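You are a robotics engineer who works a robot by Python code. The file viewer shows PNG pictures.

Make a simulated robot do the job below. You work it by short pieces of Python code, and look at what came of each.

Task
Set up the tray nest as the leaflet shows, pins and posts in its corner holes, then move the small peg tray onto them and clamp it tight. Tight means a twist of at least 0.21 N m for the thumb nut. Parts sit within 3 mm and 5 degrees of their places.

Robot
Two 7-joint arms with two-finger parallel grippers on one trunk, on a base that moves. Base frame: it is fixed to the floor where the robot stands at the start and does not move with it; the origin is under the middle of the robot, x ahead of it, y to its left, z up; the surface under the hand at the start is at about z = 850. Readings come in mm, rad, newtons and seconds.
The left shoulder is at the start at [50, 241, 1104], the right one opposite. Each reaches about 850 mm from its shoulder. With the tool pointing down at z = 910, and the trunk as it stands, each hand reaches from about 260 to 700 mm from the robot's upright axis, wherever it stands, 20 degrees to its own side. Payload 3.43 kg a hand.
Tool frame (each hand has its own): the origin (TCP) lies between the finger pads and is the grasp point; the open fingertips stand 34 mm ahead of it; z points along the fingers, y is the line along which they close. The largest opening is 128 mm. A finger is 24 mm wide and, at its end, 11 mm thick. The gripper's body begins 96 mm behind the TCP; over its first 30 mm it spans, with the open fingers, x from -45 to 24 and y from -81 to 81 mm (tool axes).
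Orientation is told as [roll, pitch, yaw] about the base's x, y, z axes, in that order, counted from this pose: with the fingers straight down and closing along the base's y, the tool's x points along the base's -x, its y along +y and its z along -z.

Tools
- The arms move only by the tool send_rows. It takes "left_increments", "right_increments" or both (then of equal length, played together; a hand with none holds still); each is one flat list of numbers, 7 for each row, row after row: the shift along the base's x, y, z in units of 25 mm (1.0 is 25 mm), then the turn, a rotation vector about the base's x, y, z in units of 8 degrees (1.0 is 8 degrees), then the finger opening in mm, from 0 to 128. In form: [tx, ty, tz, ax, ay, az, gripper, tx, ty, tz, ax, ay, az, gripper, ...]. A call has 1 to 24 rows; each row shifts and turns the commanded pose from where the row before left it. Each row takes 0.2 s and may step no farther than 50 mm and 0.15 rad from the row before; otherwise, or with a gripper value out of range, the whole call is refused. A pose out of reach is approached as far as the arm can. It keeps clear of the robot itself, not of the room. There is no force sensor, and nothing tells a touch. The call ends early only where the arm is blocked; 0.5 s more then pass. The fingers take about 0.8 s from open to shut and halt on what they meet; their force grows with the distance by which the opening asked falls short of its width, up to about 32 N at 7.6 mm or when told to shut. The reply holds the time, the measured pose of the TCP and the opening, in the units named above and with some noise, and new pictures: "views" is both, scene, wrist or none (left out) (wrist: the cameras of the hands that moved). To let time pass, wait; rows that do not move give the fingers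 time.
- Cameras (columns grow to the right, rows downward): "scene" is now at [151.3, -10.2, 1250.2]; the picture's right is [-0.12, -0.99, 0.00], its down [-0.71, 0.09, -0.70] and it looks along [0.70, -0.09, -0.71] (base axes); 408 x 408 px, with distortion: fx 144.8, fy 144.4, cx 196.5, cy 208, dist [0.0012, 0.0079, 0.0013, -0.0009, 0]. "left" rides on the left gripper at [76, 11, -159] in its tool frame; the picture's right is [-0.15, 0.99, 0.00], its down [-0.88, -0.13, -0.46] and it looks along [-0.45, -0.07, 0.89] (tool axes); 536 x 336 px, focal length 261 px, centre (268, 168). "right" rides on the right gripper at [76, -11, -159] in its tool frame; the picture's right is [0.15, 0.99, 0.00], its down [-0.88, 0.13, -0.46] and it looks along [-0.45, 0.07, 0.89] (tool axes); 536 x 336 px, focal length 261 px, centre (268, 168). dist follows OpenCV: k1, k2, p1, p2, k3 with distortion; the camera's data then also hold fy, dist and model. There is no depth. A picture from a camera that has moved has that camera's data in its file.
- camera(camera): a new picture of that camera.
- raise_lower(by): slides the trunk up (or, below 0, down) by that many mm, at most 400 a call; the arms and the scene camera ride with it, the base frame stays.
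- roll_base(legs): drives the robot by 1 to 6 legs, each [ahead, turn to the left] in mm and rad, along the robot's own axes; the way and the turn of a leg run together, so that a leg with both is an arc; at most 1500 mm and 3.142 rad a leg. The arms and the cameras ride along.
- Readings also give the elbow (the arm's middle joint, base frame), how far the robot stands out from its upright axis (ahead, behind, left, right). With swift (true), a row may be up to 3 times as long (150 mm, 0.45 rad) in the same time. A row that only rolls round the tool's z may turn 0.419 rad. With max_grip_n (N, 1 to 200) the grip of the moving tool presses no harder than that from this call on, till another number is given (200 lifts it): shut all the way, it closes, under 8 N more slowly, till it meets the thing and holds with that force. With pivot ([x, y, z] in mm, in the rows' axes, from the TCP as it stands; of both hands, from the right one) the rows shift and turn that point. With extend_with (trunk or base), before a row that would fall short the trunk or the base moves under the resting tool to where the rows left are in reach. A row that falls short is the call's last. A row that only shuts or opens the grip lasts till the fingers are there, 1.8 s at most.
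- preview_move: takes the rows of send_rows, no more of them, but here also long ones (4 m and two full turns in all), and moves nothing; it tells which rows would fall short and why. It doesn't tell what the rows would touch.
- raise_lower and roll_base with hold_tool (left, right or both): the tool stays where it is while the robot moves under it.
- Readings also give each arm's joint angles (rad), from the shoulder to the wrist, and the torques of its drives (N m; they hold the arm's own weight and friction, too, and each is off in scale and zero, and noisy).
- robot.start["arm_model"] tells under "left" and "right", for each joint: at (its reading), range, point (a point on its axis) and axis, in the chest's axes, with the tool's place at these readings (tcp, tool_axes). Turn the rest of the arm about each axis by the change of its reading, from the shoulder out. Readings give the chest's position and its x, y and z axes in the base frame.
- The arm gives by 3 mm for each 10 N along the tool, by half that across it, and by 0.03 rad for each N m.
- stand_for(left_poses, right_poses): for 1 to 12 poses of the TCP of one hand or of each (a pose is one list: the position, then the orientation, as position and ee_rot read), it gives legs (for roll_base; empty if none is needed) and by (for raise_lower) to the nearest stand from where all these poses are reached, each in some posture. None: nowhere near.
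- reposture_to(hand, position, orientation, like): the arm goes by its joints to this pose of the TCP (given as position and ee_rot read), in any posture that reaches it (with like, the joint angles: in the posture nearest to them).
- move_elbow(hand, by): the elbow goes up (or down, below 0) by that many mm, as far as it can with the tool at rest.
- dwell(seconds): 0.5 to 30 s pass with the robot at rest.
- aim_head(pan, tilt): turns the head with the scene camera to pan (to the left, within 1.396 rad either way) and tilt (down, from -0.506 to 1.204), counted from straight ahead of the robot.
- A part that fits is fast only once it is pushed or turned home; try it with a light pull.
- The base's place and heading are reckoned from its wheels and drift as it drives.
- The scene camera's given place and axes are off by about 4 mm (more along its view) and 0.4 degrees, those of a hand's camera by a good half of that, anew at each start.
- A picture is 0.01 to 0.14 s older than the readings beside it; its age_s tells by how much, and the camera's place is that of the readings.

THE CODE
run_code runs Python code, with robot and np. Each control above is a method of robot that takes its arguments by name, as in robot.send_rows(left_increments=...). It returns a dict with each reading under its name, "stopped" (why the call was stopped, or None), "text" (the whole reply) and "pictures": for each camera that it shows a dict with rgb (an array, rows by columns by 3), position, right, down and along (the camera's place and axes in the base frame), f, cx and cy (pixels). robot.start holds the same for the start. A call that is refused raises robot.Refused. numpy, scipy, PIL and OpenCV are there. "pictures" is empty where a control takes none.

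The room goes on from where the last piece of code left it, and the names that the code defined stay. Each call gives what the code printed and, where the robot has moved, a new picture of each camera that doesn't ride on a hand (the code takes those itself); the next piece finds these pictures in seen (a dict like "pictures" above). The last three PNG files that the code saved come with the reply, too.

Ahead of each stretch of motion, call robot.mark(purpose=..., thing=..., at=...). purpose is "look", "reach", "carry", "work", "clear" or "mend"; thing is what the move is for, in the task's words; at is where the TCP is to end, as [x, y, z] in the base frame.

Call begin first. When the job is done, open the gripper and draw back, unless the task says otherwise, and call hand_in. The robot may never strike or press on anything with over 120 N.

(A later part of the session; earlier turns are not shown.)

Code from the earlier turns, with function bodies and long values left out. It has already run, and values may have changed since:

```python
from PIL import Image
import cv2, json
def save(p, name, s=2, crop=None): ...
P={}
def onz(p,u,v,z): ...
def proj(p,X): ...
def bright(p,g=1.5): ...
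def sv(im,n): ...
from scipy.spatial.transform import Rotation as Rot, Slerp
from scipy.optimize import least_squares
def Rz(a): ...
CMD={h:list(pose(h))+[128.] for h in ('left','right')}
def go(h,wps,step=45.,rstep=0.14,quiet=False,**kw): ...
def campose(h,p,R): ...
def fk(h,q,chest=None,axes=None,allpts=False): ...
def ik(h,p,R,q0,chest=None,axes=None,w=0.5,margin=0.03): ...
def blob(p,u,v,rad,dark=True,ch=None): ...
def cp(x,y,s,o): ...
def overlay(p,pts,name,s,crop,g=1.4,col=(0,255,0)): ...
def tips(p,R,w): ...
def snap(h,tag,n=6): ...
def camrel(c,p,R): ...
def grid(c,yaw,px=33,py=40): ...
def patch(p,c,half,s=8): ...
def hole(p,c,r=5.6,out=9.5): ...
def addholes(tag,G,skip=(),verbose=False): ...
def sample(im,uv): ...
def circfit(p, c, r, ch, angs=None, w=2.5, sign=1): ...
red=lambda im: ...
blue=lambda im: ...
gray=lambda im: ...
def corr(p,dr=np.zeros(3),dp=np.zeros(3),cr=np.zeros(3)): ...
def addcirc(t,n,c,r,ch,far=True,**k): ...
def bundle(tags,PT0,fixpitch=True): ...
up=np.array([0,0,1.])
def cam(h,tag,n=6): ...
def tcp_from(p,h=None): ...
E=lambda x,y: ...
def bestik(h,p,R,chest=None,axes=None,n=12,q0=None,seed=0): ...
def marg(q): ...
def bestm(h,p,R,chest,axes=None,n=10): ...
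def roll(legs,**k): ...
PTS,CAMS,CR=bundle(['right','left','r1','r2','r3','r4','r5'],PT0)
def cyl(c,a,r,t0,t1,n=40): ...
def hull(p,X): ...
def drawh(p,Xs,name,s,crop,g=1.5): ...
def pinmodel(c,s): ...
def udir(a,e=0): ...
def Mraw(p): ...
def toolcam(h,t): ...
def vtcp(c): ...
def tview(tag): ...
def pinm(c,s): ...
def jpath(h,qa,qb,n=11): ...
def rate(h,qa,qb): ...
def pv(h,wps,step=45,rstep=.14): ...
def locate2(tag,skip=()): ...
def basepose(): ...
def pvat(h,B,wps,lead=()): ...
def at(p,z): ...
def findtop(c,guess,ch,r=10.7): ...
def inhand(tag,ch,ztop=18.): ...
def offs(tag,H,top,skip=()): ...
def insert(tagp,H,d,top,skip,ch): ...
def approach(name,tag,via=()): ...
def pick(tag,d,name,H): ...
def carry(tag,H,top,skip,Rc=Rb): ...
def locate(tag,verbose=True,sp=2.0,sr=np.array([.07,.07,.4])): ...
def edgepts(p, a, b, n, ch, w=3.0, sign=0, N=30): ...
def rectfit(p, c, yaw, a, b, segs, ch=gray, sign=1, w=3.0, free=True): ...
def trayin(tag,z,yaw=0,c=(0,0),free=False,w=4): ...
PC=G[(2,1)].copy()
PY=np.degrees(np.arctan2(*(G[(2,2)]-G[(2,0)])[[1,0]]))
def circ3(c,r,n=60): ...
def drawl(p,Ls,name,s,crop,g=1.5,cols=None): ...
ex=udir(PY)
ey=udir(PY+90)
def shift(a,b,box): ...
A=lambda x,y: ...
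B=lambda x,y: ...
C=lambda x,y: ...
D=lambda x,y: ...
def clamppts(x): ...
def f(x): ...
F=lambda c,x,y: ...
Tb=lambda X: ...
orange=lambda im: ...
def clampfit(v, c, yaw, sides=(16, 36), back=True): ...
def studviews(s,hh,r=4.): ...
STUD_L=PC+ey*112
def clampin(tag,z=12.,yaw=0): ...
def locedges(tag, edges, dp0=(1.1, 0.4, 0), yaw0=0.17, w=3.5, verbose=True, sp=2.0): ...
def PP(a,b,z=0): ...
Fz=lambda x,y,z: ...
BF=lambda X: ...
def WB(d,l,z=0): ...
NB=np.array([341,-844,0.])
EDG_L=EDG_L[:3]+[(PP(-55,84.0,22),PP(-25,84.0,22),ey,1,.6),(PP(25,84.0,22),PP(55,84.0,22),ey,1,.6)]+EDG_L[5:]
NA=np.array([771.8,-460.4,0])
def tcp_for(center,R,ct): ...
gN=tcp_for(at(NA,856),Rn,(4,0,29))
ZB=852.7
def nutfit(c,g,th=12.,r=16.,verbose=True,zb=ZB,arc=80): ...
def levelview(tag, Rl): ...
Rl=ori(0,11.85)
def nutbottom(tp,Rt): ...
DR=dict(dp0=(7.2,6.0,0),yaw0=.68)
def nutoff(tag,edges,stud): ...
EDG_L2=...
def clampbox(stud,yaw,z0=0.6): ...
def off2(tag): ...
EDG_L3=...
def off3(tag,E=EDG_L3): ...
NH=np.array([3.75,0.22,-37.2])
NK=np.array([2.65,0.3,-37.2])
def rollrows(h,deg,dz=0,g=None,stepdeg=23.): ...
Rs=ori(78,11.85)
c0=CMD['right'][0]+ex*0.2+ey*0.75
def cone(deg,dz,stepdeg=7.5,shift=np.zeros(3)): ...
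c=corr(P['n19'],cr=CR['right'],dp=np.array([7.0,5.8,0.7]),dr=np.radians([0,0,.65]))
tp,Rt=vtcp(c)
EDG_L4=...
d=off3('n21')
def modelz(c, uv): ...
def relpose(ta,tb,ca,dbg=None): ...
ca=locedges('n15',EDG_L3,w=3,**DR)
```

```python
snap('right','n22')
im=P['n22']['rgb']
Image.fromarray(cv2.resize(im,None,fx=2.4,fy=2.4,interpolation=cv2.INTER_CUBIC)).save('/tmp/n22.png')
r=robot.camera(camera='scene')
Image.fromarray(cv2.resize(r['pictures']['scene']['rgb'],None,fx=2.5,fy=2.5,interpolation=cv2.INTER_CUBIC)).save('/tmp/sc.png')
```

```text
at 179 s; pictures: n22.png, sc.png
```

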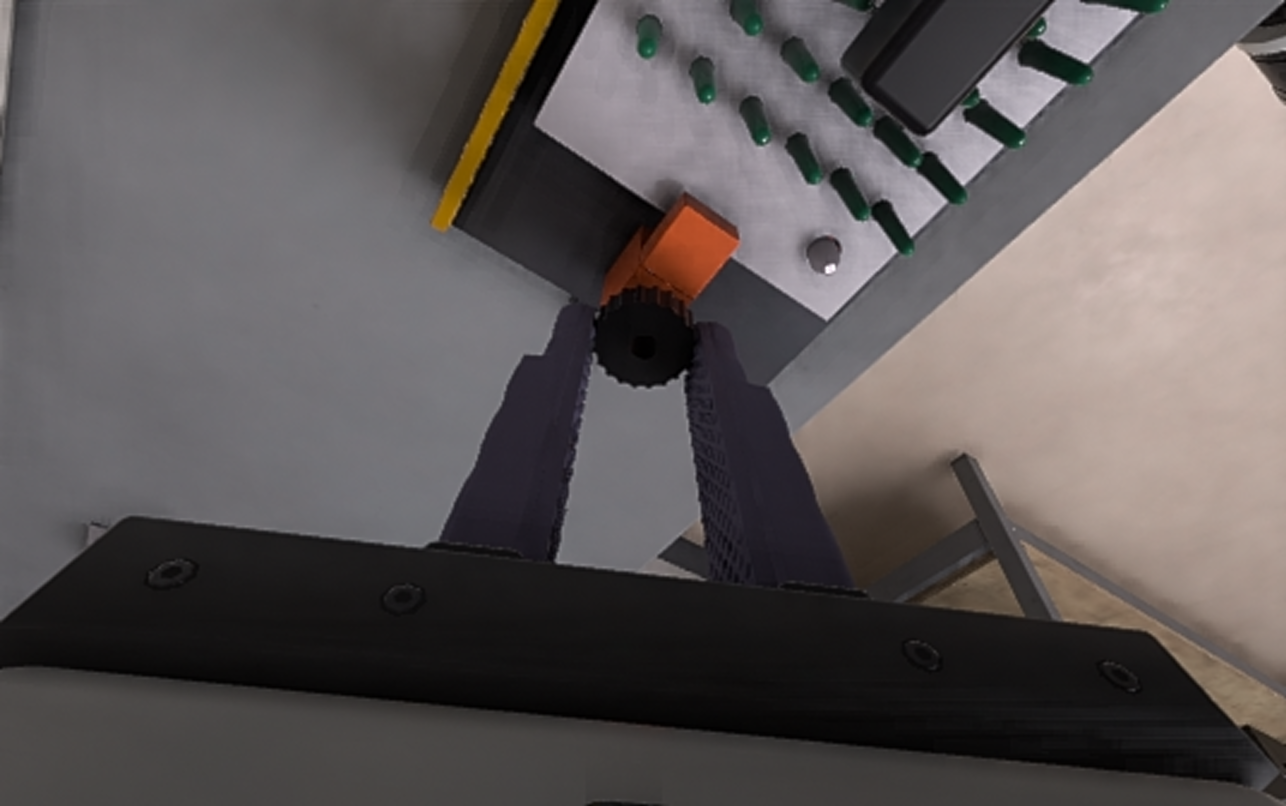

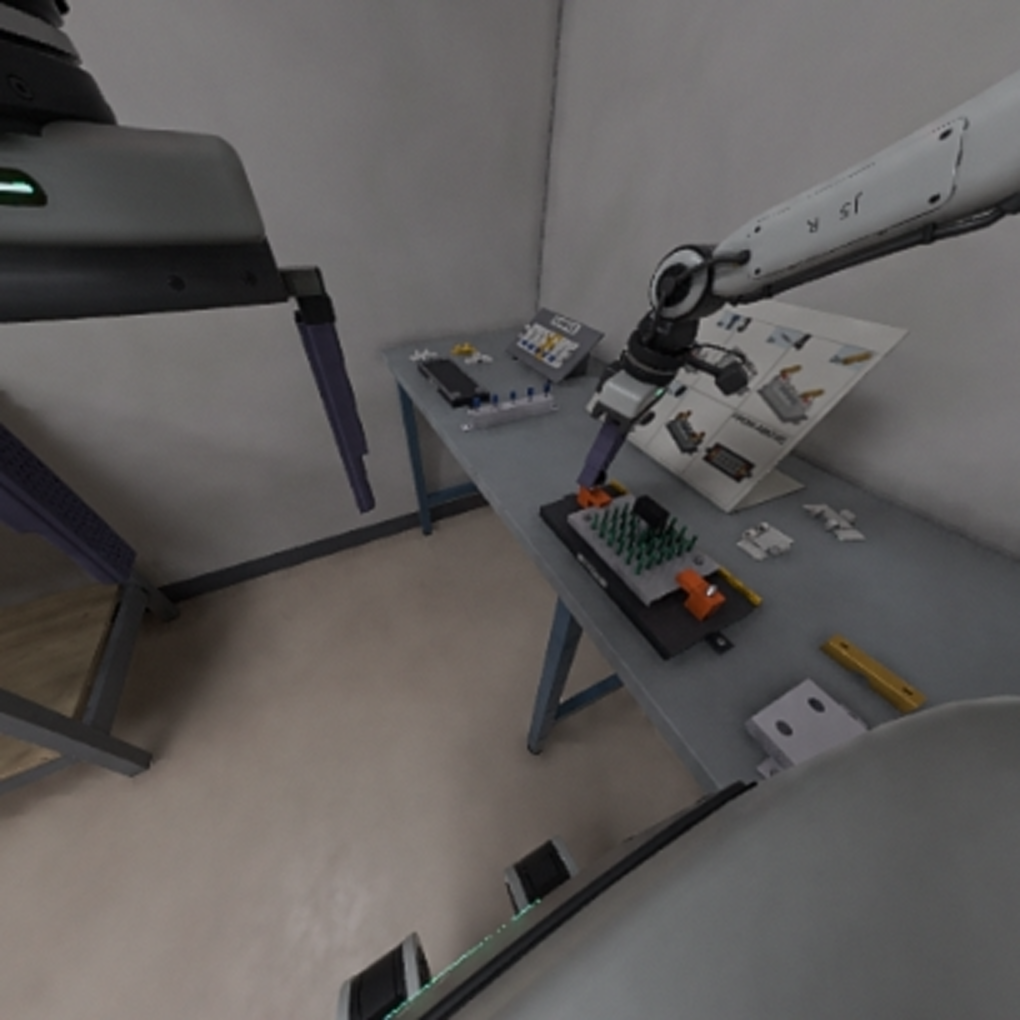

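```python
snap('right','n23',n=30)
def zoomg(tag,crop,s=10,g=5.,gam=1.0):
    x0,y0,x1,y1=crop; im=P[tag]['rgb'][y0:y1,x0:x1].astype(np.float32)
    im=255*np.clip(im*g/255,0,1)**gam
    im=cv2.resize(im,None,fx=s,fy=s,interpolation=cv2.INTER_CUBIC); im=np.clip(im,0,255).astype(np.uint8).copy()
    cv2.putText(im,tag,(5,20),0,.7,(255,255,0),2); return im
cr=(238,110,300,170)
tags=['n4','n5','n6','n7','n8','n9','n10','n12','n15','n18','n21','n23']
ims=[zoomg(t,cr,s=6) for t in tags]
sv(np.vstack([np.hstack(ims[i:i+4]) for i in (0,4,8)]),'/tmp/z.png')
for t in tags: print(t,np.round(P[t]['tcp'],1),P[t]['w'])
off3('n23')
```

```text
n4 [ 762.3 -459.4  912. ] 30.7
n5 [463.2   2.9 960.9] 30.7
n6 [463.6   1.9 953. ] 30.7
n7 [462.3   2.5 950.7] 30.7
n8 [466.1   8.5 952.6] 30.7
n9 [464.5   8.9 956.2] 30.7
n10 [464.6   7.3 954. ] 30.7
n12 [464.1  -0.7 951.8] 30.7
n15 [465.1   0.1 951.3] 30.7
n18 [465.2   2.5 951.8] 30.7
n21 [464.4   1.2 951.3] 30.7
n23 [464.4   1.2 951.3] 30.7
locedges n23 [ 6.78  6.7   0.5  -0.01  0.08  0.62] [-0.05, 0.08, -0.18, -0.31, -0.15, 0.0]
d ex,ey,z [ 0.36 -0.62  0.  ]
at 179 s; pictures: z.png
```

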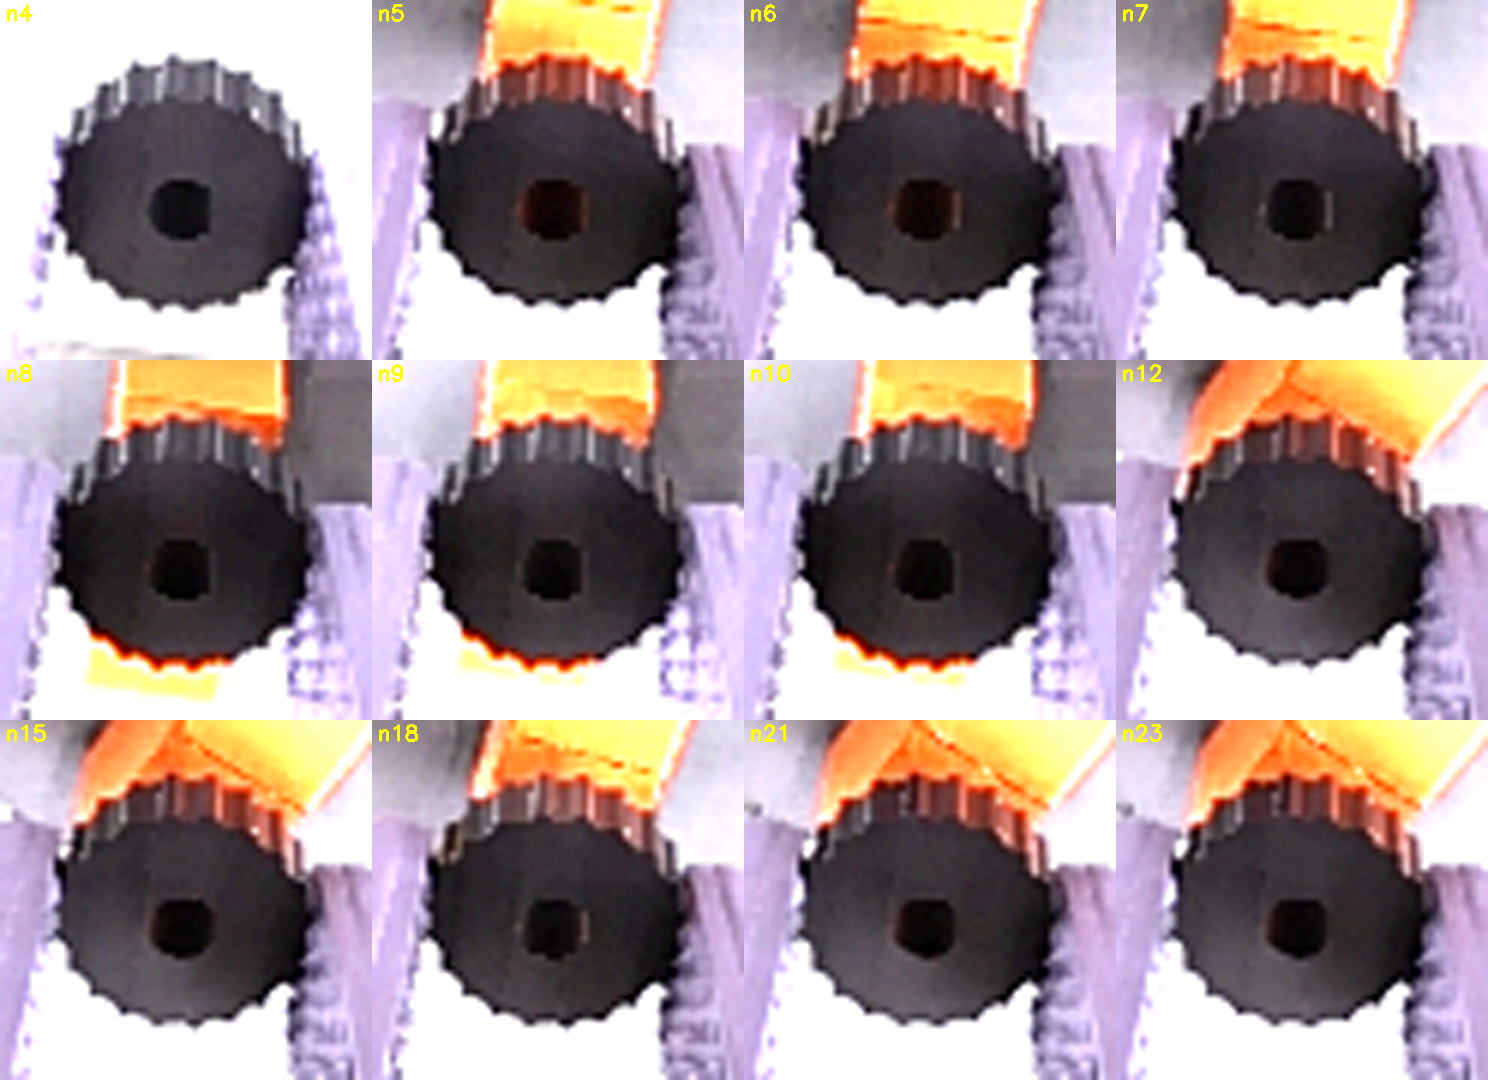

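```python
print(NA,NB,gN)
out=[]
for t,p in P.items():
    if 'position' not in p or 'rgb' not in p: continue
    for nm,N in (('A',NA),('B',NB)):
        X=np.array([N[0],N[1],ZB+5.])
        d=X-p['position']
        if d@p['along']<20: continue
        try: uv=proj(p,X[None])[0]
        except Exception as e: continue
        H,W=p['rgb'].shape[:2]
        if 8<uv[0]<W-8 and 8<uv[1]<H-8:
            el=np.degrees(np.arcsin(-d[2]/np.linalg.norm(d)))
            out.append((t,nm,uv,np.linalg.norm(d),el))
            print(t,nm,np.round(uv),round(np.linalg.norm(d)),round(el),'px/mm',round(p['f']/(d@p['along']),2))
```

```text
[ 771.8 -460.4    0. ] [ 341. -844.    0.] [ 769.8 -459.7  885.2]
scene A [268. 169.] 861 27 px/mm 0.19
left A [ 89. 291.] 811 31 px/mm 0.42
right A [187. 243.] 704 44 px/mm 0.4
s1 A [157. 196.] 857 28 px/mm 0.18
s1 B [258. 196.] 903 27 px/mm 0.17
leaf A [513. 107.] 563 28 px/mm 0.64
s3 A [216. 169.] 853 28 px/mm 0.18
s3 B [339. 193.] 920 25 px/mm 0.22
s4 A [216. 169.] 854 28 px/mm 0.18
s4 B [339. 193.] 920 25 px/mm 0.22
l1 A [ 89. 291.] 811 31 px/mm 0.42
r5 A [148. 301.] 707 25 px/mm 0.45
r6 A [ 87. 174.] 663 10 px/mm 0.48
r7 A [ 76. 188.] 643 8 px/mm 0.5
r8 A [ 75. 188.] 643 8 px/mm 0.51
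r9 A [ 81. 173.] 646 10 px/mm 0.5
r21 A [ 34. 250.] 540 33 px/mm 0.67
s5 A [314. 183.] 931 25 px/mm 0.2
t1 A [320. 213.] 353 52 px/mm 0.76
t2 A [328. 232.] 320 47 px/mm 0.86
t3 A [328. 234.] 319 47 px/mm 0.86
t4 A [323. 222.] 333 50 px/mm 0.82
t5 A [508. 290.] 620 28 px/mm 0.6
t6 A [518. 300.] 611 27 px/mm 0.63
t7 A [524. 305.] 607 26 px/mm 0.64
s6 A [314. 182.] 929 25 px/mm 0.2
t8 A [524. 305.] 607 26 px/mm 0.64
t9 A [502. 281.] 628 29 px/mm 0.59
k1 B [442. 319.] 503 28 px/mm 0.69
s7 A [314. 183.] 931 25 px/mm 0.2
n1 A [266. 130.] 252 59 px/mm 1.05
s9 A [393. 223.] 877 27 px/mm 0.27
n2 A [270. 136.] 198 58 px/mm 1.33
n3 A [271. 139.] 199 58 px/mm 1.32
n4 A [270. 134.] 226 59 px/mm 1.16
n8 A [475. 303.] 682 20 px/mm 0.53
n9 A [474. 302.] 683 20 px/mm 0.53
n10 A [475. 302.] 682 20 px/mm 0.53
n11 A [476. 303.] 682 20 px/mm 0.53
n19 A [ 22. 274.] 675 20 px/mm 0.55
n20 A [474. 306.] 680 20 px/mm 0.53
at 179 s; pictures: none, as the robot has not moved
```

```python
sel=[o for o in out if o[0] in ('leaf','r5','r6','r7','r8','r9','r21','t1','t2','t3','t4','t5','t7','t9','k1','n1','n2','n3')]
ims=[]
for t,nm,uv,D_,el in sel:
    p=P[t]; big=cv2.copyMakeBorder(p['rgb'],60,60,60,60,cv2.BORDER_CONSTANT)
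    hw=int(max(18,30*p['f']/D_))
    u,v=np.round(uv).astype(int)+60
    im=np.clip(big[v-hw:v+hw,u-hw:u+hw].astype(float)*2.2,0,255).astype(np.uint8)
    im=cv2.resize(im,(260,260),interpolation=cv2.INTER_CUBIC); cv2.putText(im,f'{t} {nm} {el:.0f}',(5,20),0,.6,(255,0,0),2); ims.append(im)
while len(ims)%6: ims.append(ims[0]*0)
sv(np.vstack([np.hstack(ims[i:i+6]) for i in range(0,len(ims),6)]),'/tmp/z.png')
save(bright(P['leaf'],1.3),'/tmp/leaf.png',3)
```

```text
at 179 s; pictures: z.png, leaf.png
```

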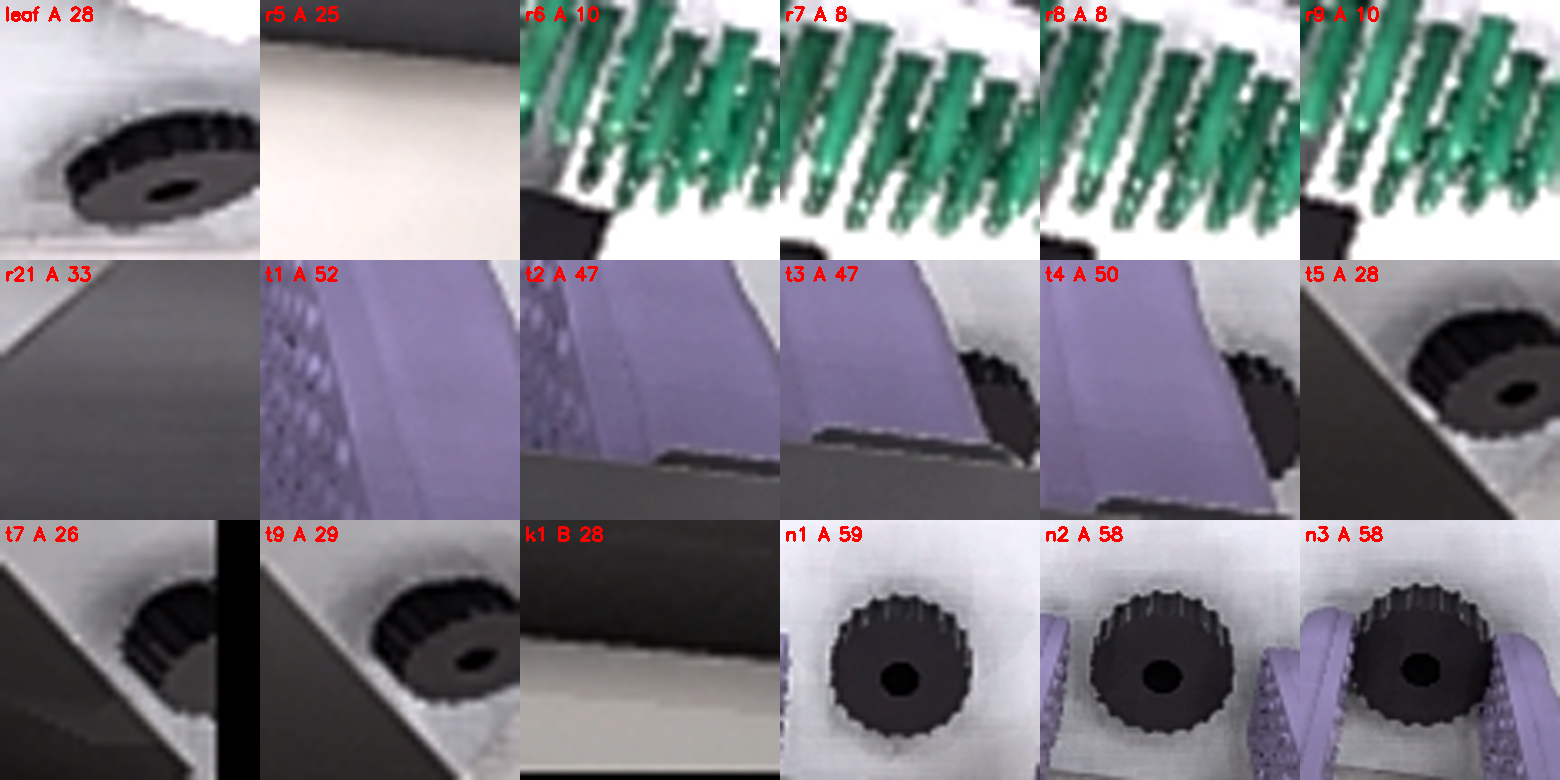

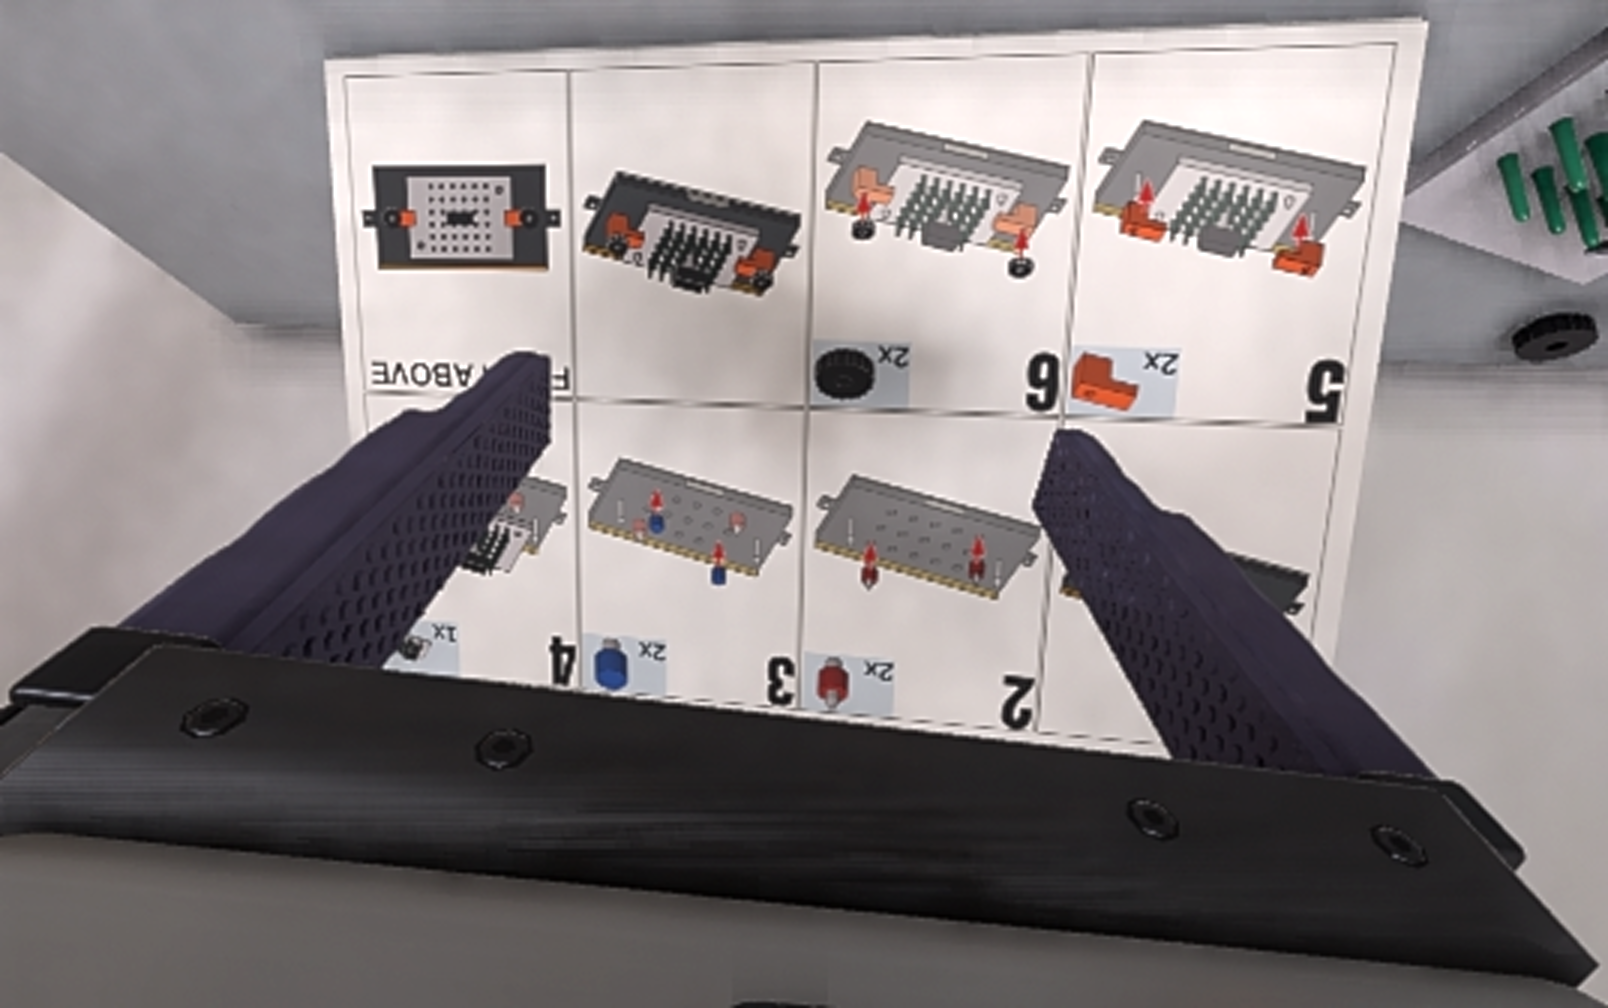

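```python
save(bright(P['n1'],1.4),'/tmp/a.png',2.4)
save(bright(P['t4'],1.4),'/tmp/b.png',2.4)
save(bright(P['t9'],1.4),'/tmp/c.png',2.4)
for t in ('leaf','t1','t2','t3','t4','t5','t9','n1','n2','n3','n4'): print(t,np.round(P[t]['position'],1),np.round(P[t]['along'],3))
```

```text
leaf [ 308.5 -636.4 1124.5] [ 0.84 -0.42 -0.34]
t1 [ 560.7 -406.3 1135.5] [ 0.38 -0.24 -0.89]
t2 [ 561.5 -408.2 1093.1] [ 0.39 -0.25 -0.89]
t3 [ 561.  -407.7 1091.8] [ 0.38 -0.25 -0.89]
t4 [ 563.3 -406.9 1111.6] [ 0.39 -0.25 -0.89]
t5 [ 450.1  -20.1 1152.2] [-0.08 -0.44 -0.89]
t9 [ 447.1  -20.7 1166.9] [-0.08 -0.45 -0.89]
n1 [ 647.8 -426.8 1075. ] [ 0.61 -0.15 -0.78]
n2 [ 670.4 -435.9 1025.9] [ 0.61 -0.15 -0.78]
n3 [ 667.7 -436.3 1025.8] [ 0.61 -0.15 -0.78]
n4 [ 656.7 -433.2 1050.7] [ 0.61 -0.15 -0.78]
at 179 s; pictures: a.png, b.png, c.png
```

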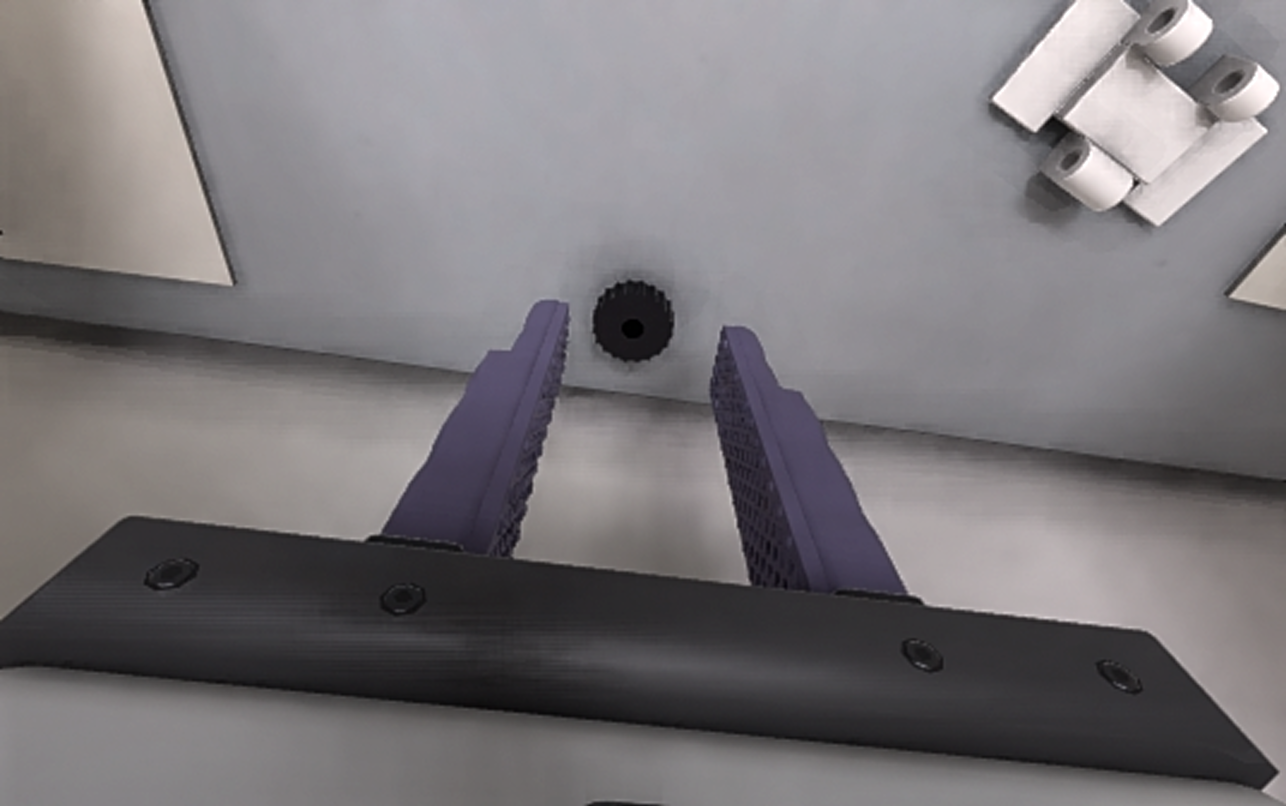

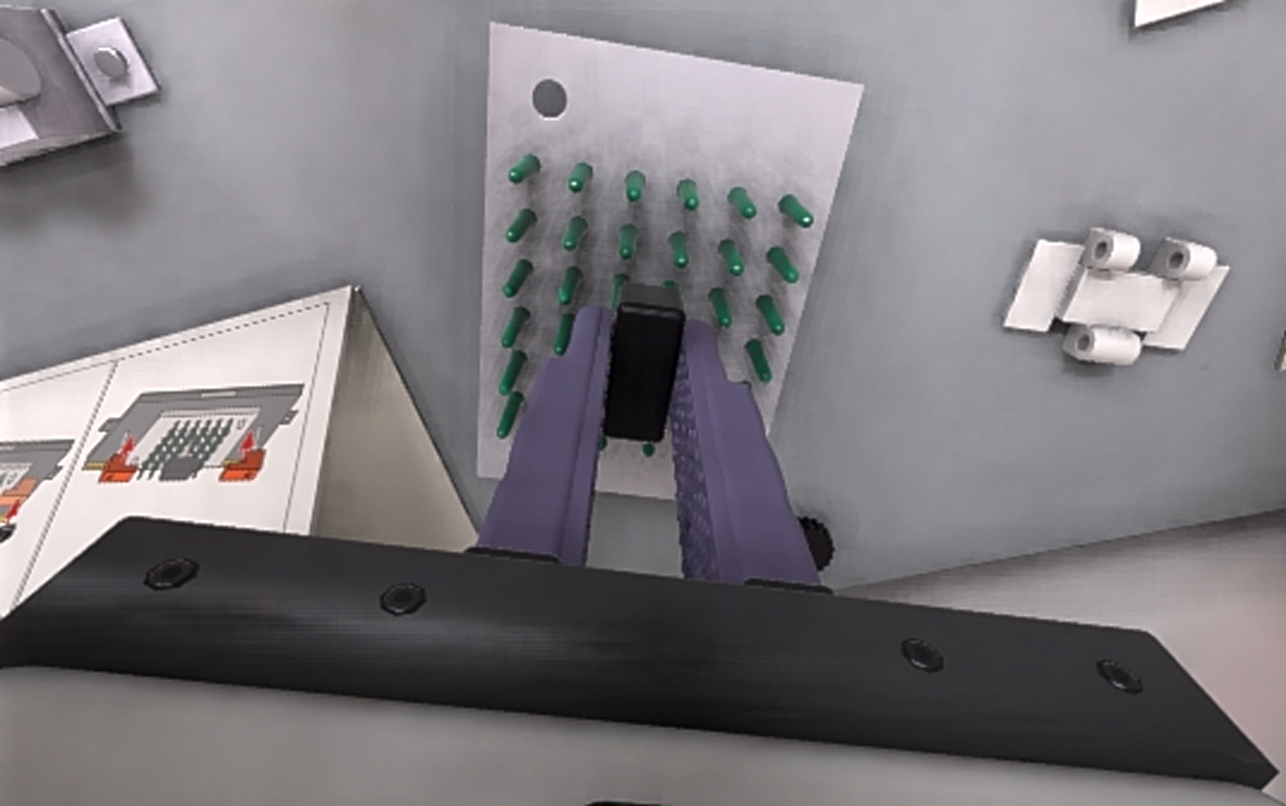

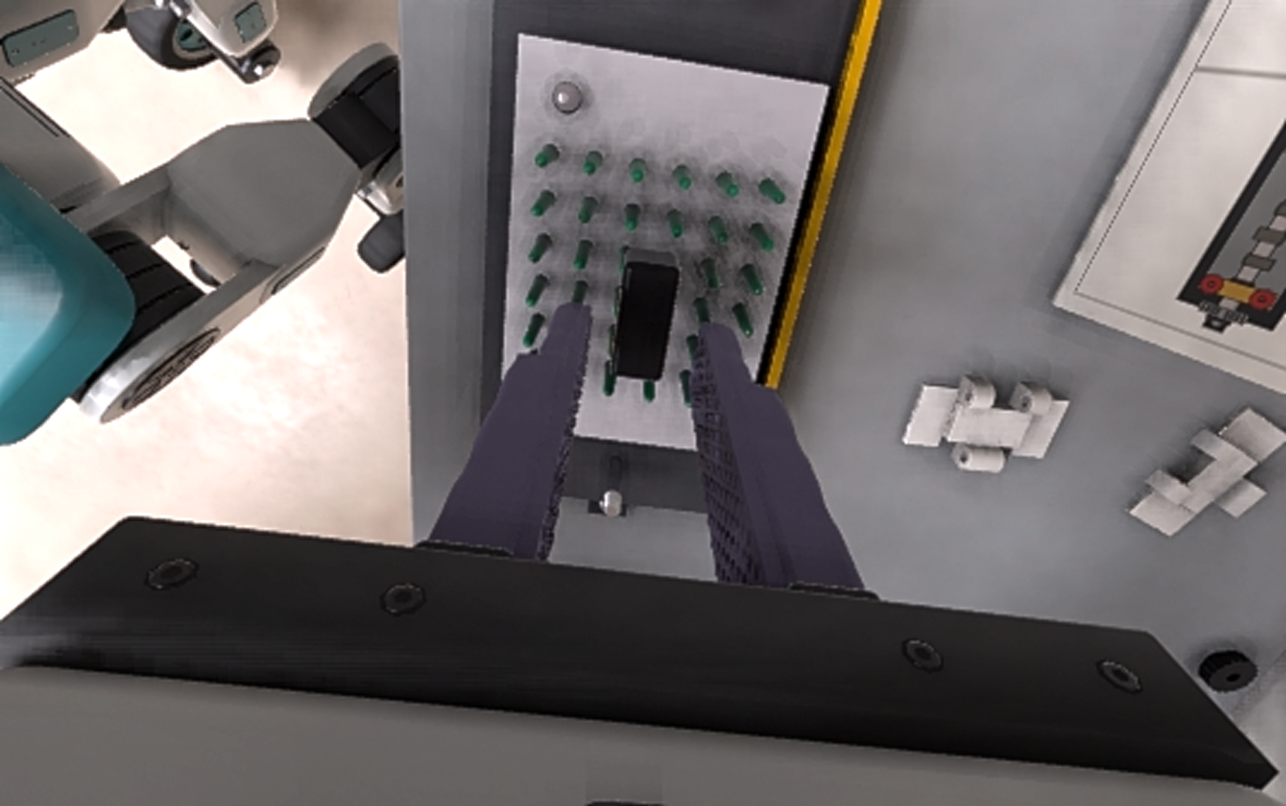

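```python
def darkc(tag,uv0,r=3.2):
    g=P[tag]['rgb'].astype(float).mean(2); u,v=uv0
    for it in range(5):
        ys,xs=np.mgrid[int(v)-6:int(v)+7,int(u)-7:int(u)+8]; xs=np.clip(xs,0,535)
        m=((xs-u)/1.5)**2+(ys-v)**2<r*r; gg=g[ys,xs]; w=np.clip(np.percentile(gg[m],75)-gg,0,None)*m
        u,v=(w*xs).sum()/w.sum(),(w*ys).sum()/w.sum()
    return u,v
H={'leaf':(519,115),'t9':(514,282),'t5':(521,291),'n1':(263,136.5),'n2':(268,143)}
ims=[]
for t in H:
    H[t]=darkc(t,H[t],r=3.2 if t[0]!='n' else 7); u,v=H[t]; print(t,np.round(H[t],2))
    x0,y0=min(int(u)-25,536-50),int(v)-28; im=zoomg(t,(x0,y0,x0+50,y0+50),s=6,g=3)
    cv2.circle(im,(int((u-x0+.5)*6),int((v-y0+.5)*6)),2,(0,255,0),-1); ims.append(im)
sv(np.hstack(ims),'/tmp/z.png')
C_={t:corr(P[t],cr=CR['right']) for t in H}
def tri2(ts):
    A=np.zeros((3,3)); b=np.zeros(3)
    for t in ts:
        c=C_[t]; d=onz(c,*H[t],800)-c['position']; d/=np.linalg.norm(d); M=np.eye(3)-np.outer(d,d); A+=M; b+=M@c['position']
    X=np.linalg.solve(A,b); print(ts,np.round(X,1),'above bench',round(X[2]-ZB,1),[np.round(proj(C_[t],X[None])[0]-H[t],2) for t in ts])
tri2(['leaf','t9']); tri2(['leaf','t5']); tri2(['leaf','t9','n1']); tri2(['leaf','t9','t5','n1','n2'])
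for t in H: print(t,[np.round(onz(C_[t],*H[t],ZB+h_)[:2],1) for h_ in (10,15)])
```

```text
leaf [518.39 115.03]
t9 [513.39 281.83]
t5 [519.57 289.99]
n1 [263.15 136.52]
n2 [267.14 143.48]
['leaf', 't9'] [ 779.6 -453.4  869.1] above bench 16.4 [array([ 0.13, -0.56]), array([0.62, 0.39])]
['leaf', 't5'] [ 781.1 -452.7  867.7] above bench 15.0 [array([ 0.19, -0.87]), array([1.02, 0.64])]
['leaf', 't9', 'n1'] [ 776.1 -457.2  869.2] above bench 16.5 [array([-2.18, -1.33]), array([-2.11,  2.23]), array([6.76, 3.34])]
['leaf', 't9', 't5', 'n1', 'n2'] [ 777.8 -458.   866.5] above bench 13.8 [array([-3.69, -2.15]), array([-2.45,  1.08]), array([-2.58,  2.43]), array([6.31, 3.46]), array([7.05, 4.74])]
leaf [array([ 793.2, -448.4]), array([ 783.9, -452. ])]
t9 [array([ 785.5, -461.5]), array([ 779.9, -454.3])]
t5 [array([ 784.9, -458.4]), array([ 779.2, -450.8])]
n1 [array([ 775.4, -463.7]), array([ 772.3, -462.9])]
n2 [array([ 775.3, -462.9]), array([ 772.1, -462.1])]
at 179 s; pictures: z.png
```

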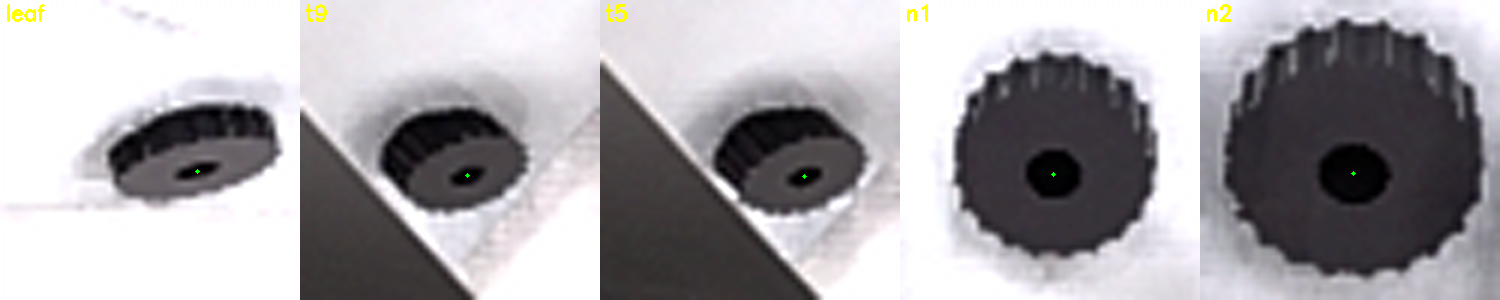

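```python
lv=levelview('n23',Rl); cpos=lv['position']; print(cpos,NH,NK)
def nh_for(hh):
    top=np.array(NH)+up*10; k=(cpos[2]-(top[2]+hh))/(cpos[2]-top[2]); t2=cpos+(top-cpos)*k
    return np.array([t2[0],t2[1],NH[2]])
for hh in (3,4,5,6): print(hh,np.round(nh_for(hh),2))
NH_old=np.array(NH,float).copy(); NK_old=np.array(NK,float).copy()
dN=nh_for(4.5)-NH_old
NH=NH_old+dN; NK=NK_old+dN
d=off3('n23')
print('cmd',CMD['right'][0],d)
robot.mark(purpose='carry',thing='thumb nut onto the left stud',at=list(map(float,CMD['right'][0]+at(d,2))))
p0=CMD['right'][0].copy()
go('right',[(p0+at(d*0.2,1.5),None,0,1),(p0+at(d,1.5),None,0,5),(p0+at(d,1.5),None,0,1)])
snap('right','n24'); off3('n24')
ca=locedges('n23',EDG_L3,w=3,**DR); relpose('n23','n24',ca)
```

```text
[-106.23  -10.5   138.13] [  3.75   0.22 -37.2 ] [  2.65   0.3  -37.2 ]
3 [  1.75   0.03 -37.2 ]
4 [  1.09  -0.04 -37.2 ]
5 [  0.42  -0.1  -37.2 ]
6 [ -0.24  -0.17 -37.2 ]
locedges n23 [ 6.78  6.7   0.5  -0.01  0.08  0.62] [-0.05, 0.08, -0.18, -0.31, -0.15, 0.0]
d ex,ey,z [-1.2   1.96  0.02]
cmd [465.18   0.21 947.33] [-0.51  2.24  0.02]
t 180.2 stopped None base [-47.4, -340.4, 1.229] chest [-52.8, -338.3, 1103.7]
right pos [463.3   3.1 951.8] rot [ -0.11 -11.8   96.26] w 30.7 | err [-1.37  0.65  2.97] [-0.03 -0.12  0.23]
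   q [-0.478, 2.475, 0.113, 1.691, -0.681, 0.874, 2.843] tq [9.23, 4.66, 3.33, -3.9, 0.17, -0.29, -0.09] elb [413.8, -312.1, 1313.7]
locedges n24 [ 6.31  6.83  0.48 -0.01  0.06  0.61] [-0.03, 0.06, -0.18, -0.17, -0.08, 0.07]
d ex,ey,z [-0.15  0.84  0.06]
locedges n23 [ 6.78  6.7   0.5  -0.01  0.08  0.62] [-0.05, 0.08, -0.18, -0.31, -0.15, 0.0]
n23 -> n24 nut moved ex,ey,z [-0.92  0.98 -0.  ] rot [-0.03  0.06 -0.12] n 6235 rms 0.75
at 180 s; pictures: scene
```

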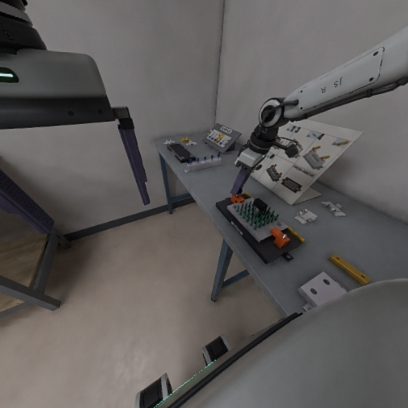

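```python
p0=CMD['right'][0].copy(); dd_=2.1*(ey*.96-ex*.26)
go('right',[(p0+dd_,None,0,5),(p0+dd_,None,0,1)])
snap('right','n25'); off3('n25')
x=relpose('n23','n25',ca)
```

```text
t 181.5 stopped None base [-47.4, -340.4, 1.229] chest [-52.6, -338.2, 1103.7]
right pos [465.1   4.8 949.9] rot [ -0.11 -11.92  96.26] w 30.7 | err [0.3  0.26 1.07] [ 0.08 -0.1   0.23]
   q [-0.487, 2.477, 0.117, 1.684, -0.679, 0.871, 2.841] tq [10.73, 4.43, 3.31, -4.52, 0.1, -0.18, -0.08] elb [414.2, -309.4, 1312.4]
locedges n25 [ 8.3   6.37  0.81 -0.01  0.03  0.58] [-0.0, 0.07, -0.18, -0.23, -0.2, 0.02]
d ex,ey,z [ 0.1  -1.26  1.34]
n23 -> n25 nut moved ex,ey,z [-1.31  3.12 -1.17] rot [-0.   -0.   -0.12] n 6235 rms 1.04
at 182 s; pictures: scene
```

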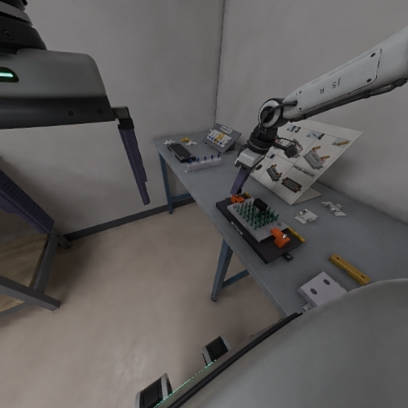

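```python
NH=np.array([-.3,.05,-37.2]); NK=np.array([-1.4,.13,-37.2])
p0,R0_,g=CMD['right']; print('pivot',p0+R0_@Rl.T@NK)
w=cone(-325,0,stepdeg=7.9); print(len(w))
print(pv('right',w[:24]) )
robot.mark(purpose='work',thing='thumb nut on the left stud: find the thread',at=list(map(float,w[-1][0])))
go('right',w)
snap('right','n26'); save(bright(P['n26'],1.5),'/tmp/a.png',2)
```

```text
pivot [464.81   3.13 911.63]
42
every row is in reach
t 190.7 stopped None base [-47.4, -340.4, 1.229] chest [-52.2, -337.2, 1102.8]
right pos [466.1   6.1 951.4] rot [  0.11 -11.86  61.31] w 30.7 | err [0.49 1.81 2.57] [0.06 0.09 0.33]
   q [-0.836, 2.08, 0.862, 1.737, -1.384, 1.321, -2.417] tq [10.51, 4.6, 5.23, -2.46, 0.0, -0.17, -0.06] elb [483.4, -335.3, 1203.2]
at 191 s; pictures: scene, a.png
```

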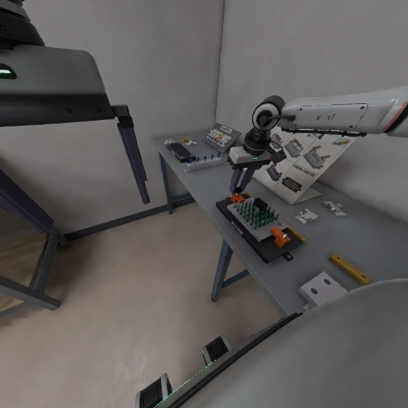

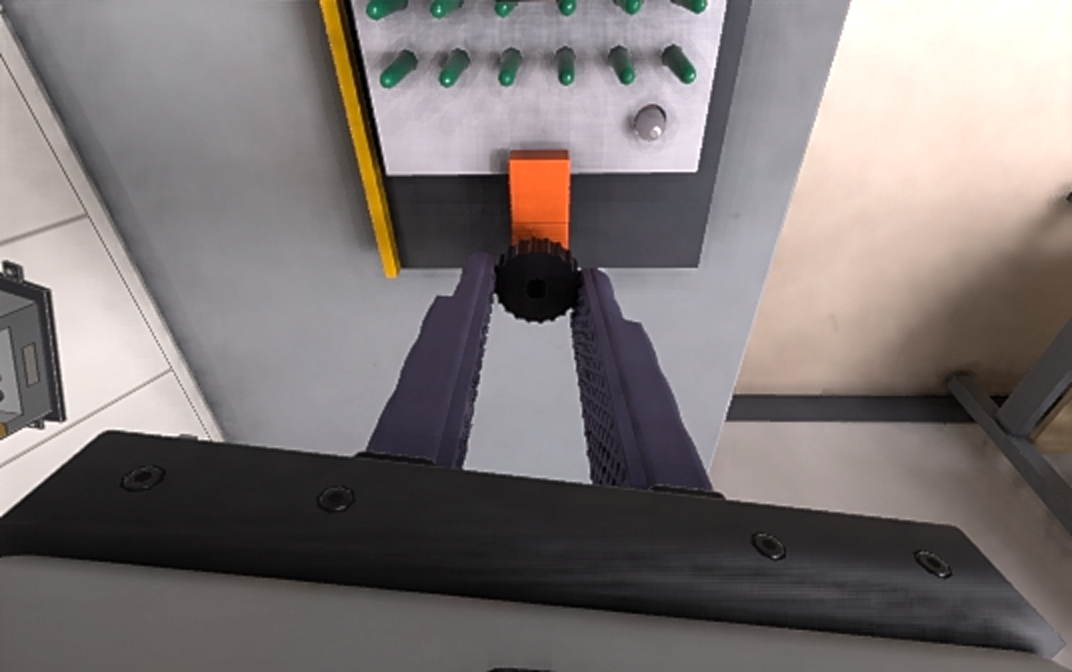

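```python
d=off3('n26',EDG_L)
print(CMD['right'][0])
```

```text
locedges n26 [ 7.65  5.79 -0.28 -0.02  0.01  0.65] [-0.05, 0.01, 0.04, -0.43, -0.34, 0.06, -0.13]
d ex,ey,z [-0.68 -0.46  1.3 ]
[465.61   4.29 948.83]
at 191 s; pictures: none, as the robot has not moved
```

```python
w=cone(325,-1.3,stepdeg=7.9,shift=-up*1.3)
robot.mark(purpose='work',thing='screw the thumb nut onto the left stud',at=list(map(float,w[-1][0])))
go('right',w)
snap('right','n27'); d=off3('n27'); x=relpose('n23','n27',ca); save(bright(P['n27'],1.5),'/tmp/a.png',2)
```

```text
t 200.0 stopped None base [-47.4, -340.4, 1.229] chest [-52.1, -338.2, 1103.6]
right pos [464.    5.1 949.3] rot [ -0.11 -12.03  96.31] w 30.7 | err [-0.8   0.56  3.07] [ 0.19 -0.09  0.29]
   q [-0.489, 2.463, 0.129, 1.688, -0.7, 0.878, 2.854] tq [10.35, 4.36, 3.77, -4.76, 0.1, -0.1, -0.14] elb [419.9, -310.7, 1311.0]
locedges n27 [ 7.53  5.82  0.78 -0.01  0.07  0.55] [-0.06, 0.08, -0.18, -0.22, -0.11, 0.02]
d ex,ey,z [0.   0.29 2.58]
n23 -> n27 nut moved ex,ey,z [-1.51  2.54 -2.37] rot [-0.    0.   -0.11] n 6235 rms 0.95
at 200 s; pictures: scene, a.png
```

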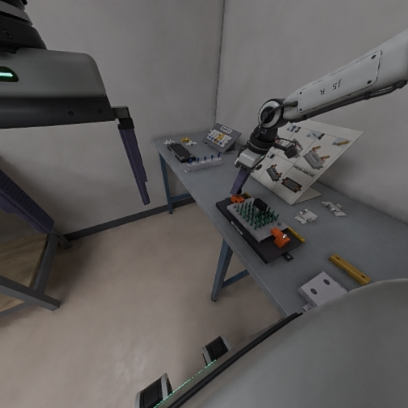

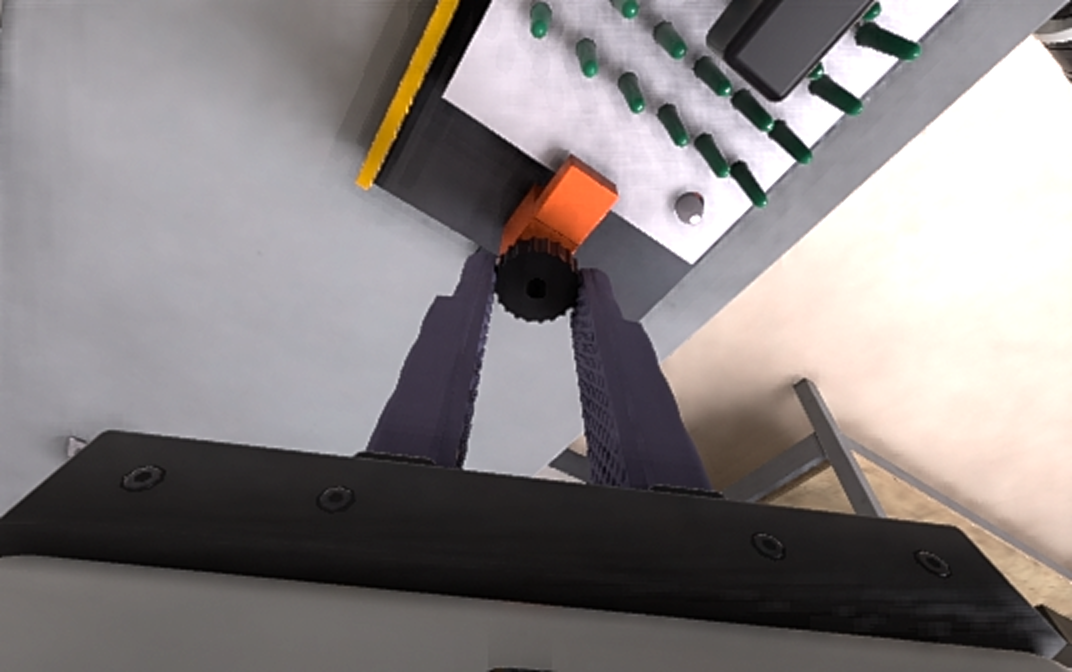

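```python
p0=CMD['right'][0].copy()
robot.mark(purpose='work',thing='light pull on the left thumb nut',at=list(map(float,p0+up*4.7)))
go('right',[(p0+up*4.7,None,0,3)])
snap('right','n28'); d=off3('n28'); x=relpose('n23','n28',ca)
```

```text
t 200.8 stopped None base [-47.4, -340.4, 1.229] chest [-52.1, -338.2, 1103.6]
right pos [464.4   5.4 953.7] rot [ -0.11 -11.97  96.49] w 30.7 | err [-0.4   0.86  2.77] [ 0.14 -0.1   0.46]
   q [-0.483, 2.463, 0.133, 1.679, -0.695, 0.892, 2.848] tq [10.66, 4.94, 3.48, -4.55, 0.13, -0.1, -0.11] elb [416.1, -308.3, 1311.2]
locedges n28 [ 7.52  6.28  1.68 -0.01  0.05  0.56] [-0.03, 0.05, -0.18, -0.21, -0.16, 0.0]
d ex,ey,z [-0.19 -0.44 -2.05]
n23 -> n28 nut moved ex,ey,z [-1.26  3.36  1.87] rot [-0.04  0.12  0.02] n 6235 rms 1.15
at 201 s; pictures: scene
```

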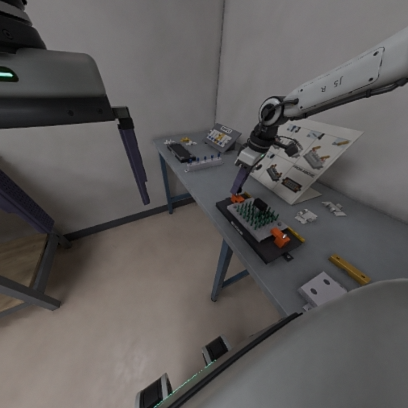

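```python
p0=CMD['right'][0].copy(); p1=p0-.45*ey-.1*ex
robot.mark(purpose='work',thing='press the thumb nut onto the left stud',at=list(map(float,at(p1,942.8))))
go('right',[(at(p1,949.5),None,0,1),(at(p1,942.8),None,0,5)])
snap('right','n29'); d=off3('n29'); x=relpose('n23','n29',ca)
```

```text
t 202.3 stopped None base [-47.4, -340.4, 1.229] chest [-52.0, -338.1, 1103.6]
right pos [464.    6.2 945.9] rot [ -0.11 -11.97  96.49] w 30.7 | err [-0.56  2.06  3.1 ] [ 0.14 -0.1   0.46]
   q [-0.496, 2.463, 0.129, 1.688, -0.7, 0.871, 2.852] tq [10.35, 4.36, 3.67, -4.14, 0.16, -0.22, -0.06] elb [418.8, -308.1, 1307.2]
locedges n29 [ 7.51  6.31  1.05 -0.01  0.07  0.52] [-0.01, 0.05, -0.19, -0.29, -0.15, 0.01]
d ex,ey,z [ 0.06 -0.09  5.38]
n23 -> n29 nut moved ex,ey,z [-1.54  3.02 -5.26] rot [-0.    0.    0.02] n 6235 rms 1.07
at 202 s; pictures: scene
```

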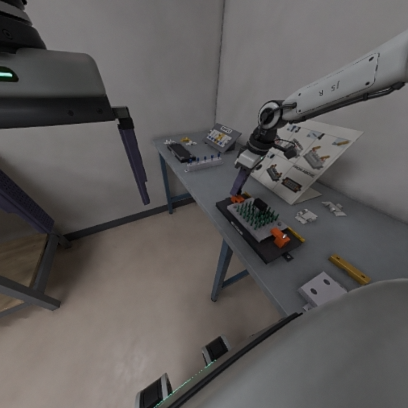

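```python
p0=CMD['right'][0].copy()
go('right',[(at(p0,939.8),None,0,3)])
snap('right','n30'); d=off3('n30'); ca2=locedges('n29',EDG_L3,w=3,**DR); x=relpose('n29','n30',ca2)
save(bright(P['n30'],1.5),'/tmp/a.png',2)
```

```text
t 203.0 stopped None base [-47.4, -340.4, 1.229] chest [-52.3, -338.4, 1103.7]
right pos [464.2   6.3 945.9] rot [ -0.23 -11.97  96.49] w 30.7 | err [-0.36  2.16  6.1 ] [ 0.15 -0.21  0.44]
   q [-0.499, 2.463, 0.127, 1.686, -0.702, 0.867, 2.85] tq [8.33, 4.43, 3.15, -3.26, 0.18, -0.25, -0.1] elb [416.6, -308.2, 1305.6]
locedges n30 [ 7.63  5.71  1.07 -0.02  0.06  0.56] [-0.05, 0.06, -0.19, -0.25, -0.15, 0.01]
d ex,ey,z [-0.31 -0.15  6.87]
locedges n29 [ 7.51  6.31  1.05 -0.01  0.07  0.52] [-0.01, 0.05, -0.19, -0.29, -0.15, 0.01]
n29 -> n30 nut moved ex,ey,z [ 0.38 -0.05 -1.15] rot [-0.   -0.12 -0.01] n 6347 rms 0.46
at 203 s; pictures: scene, a.png
```

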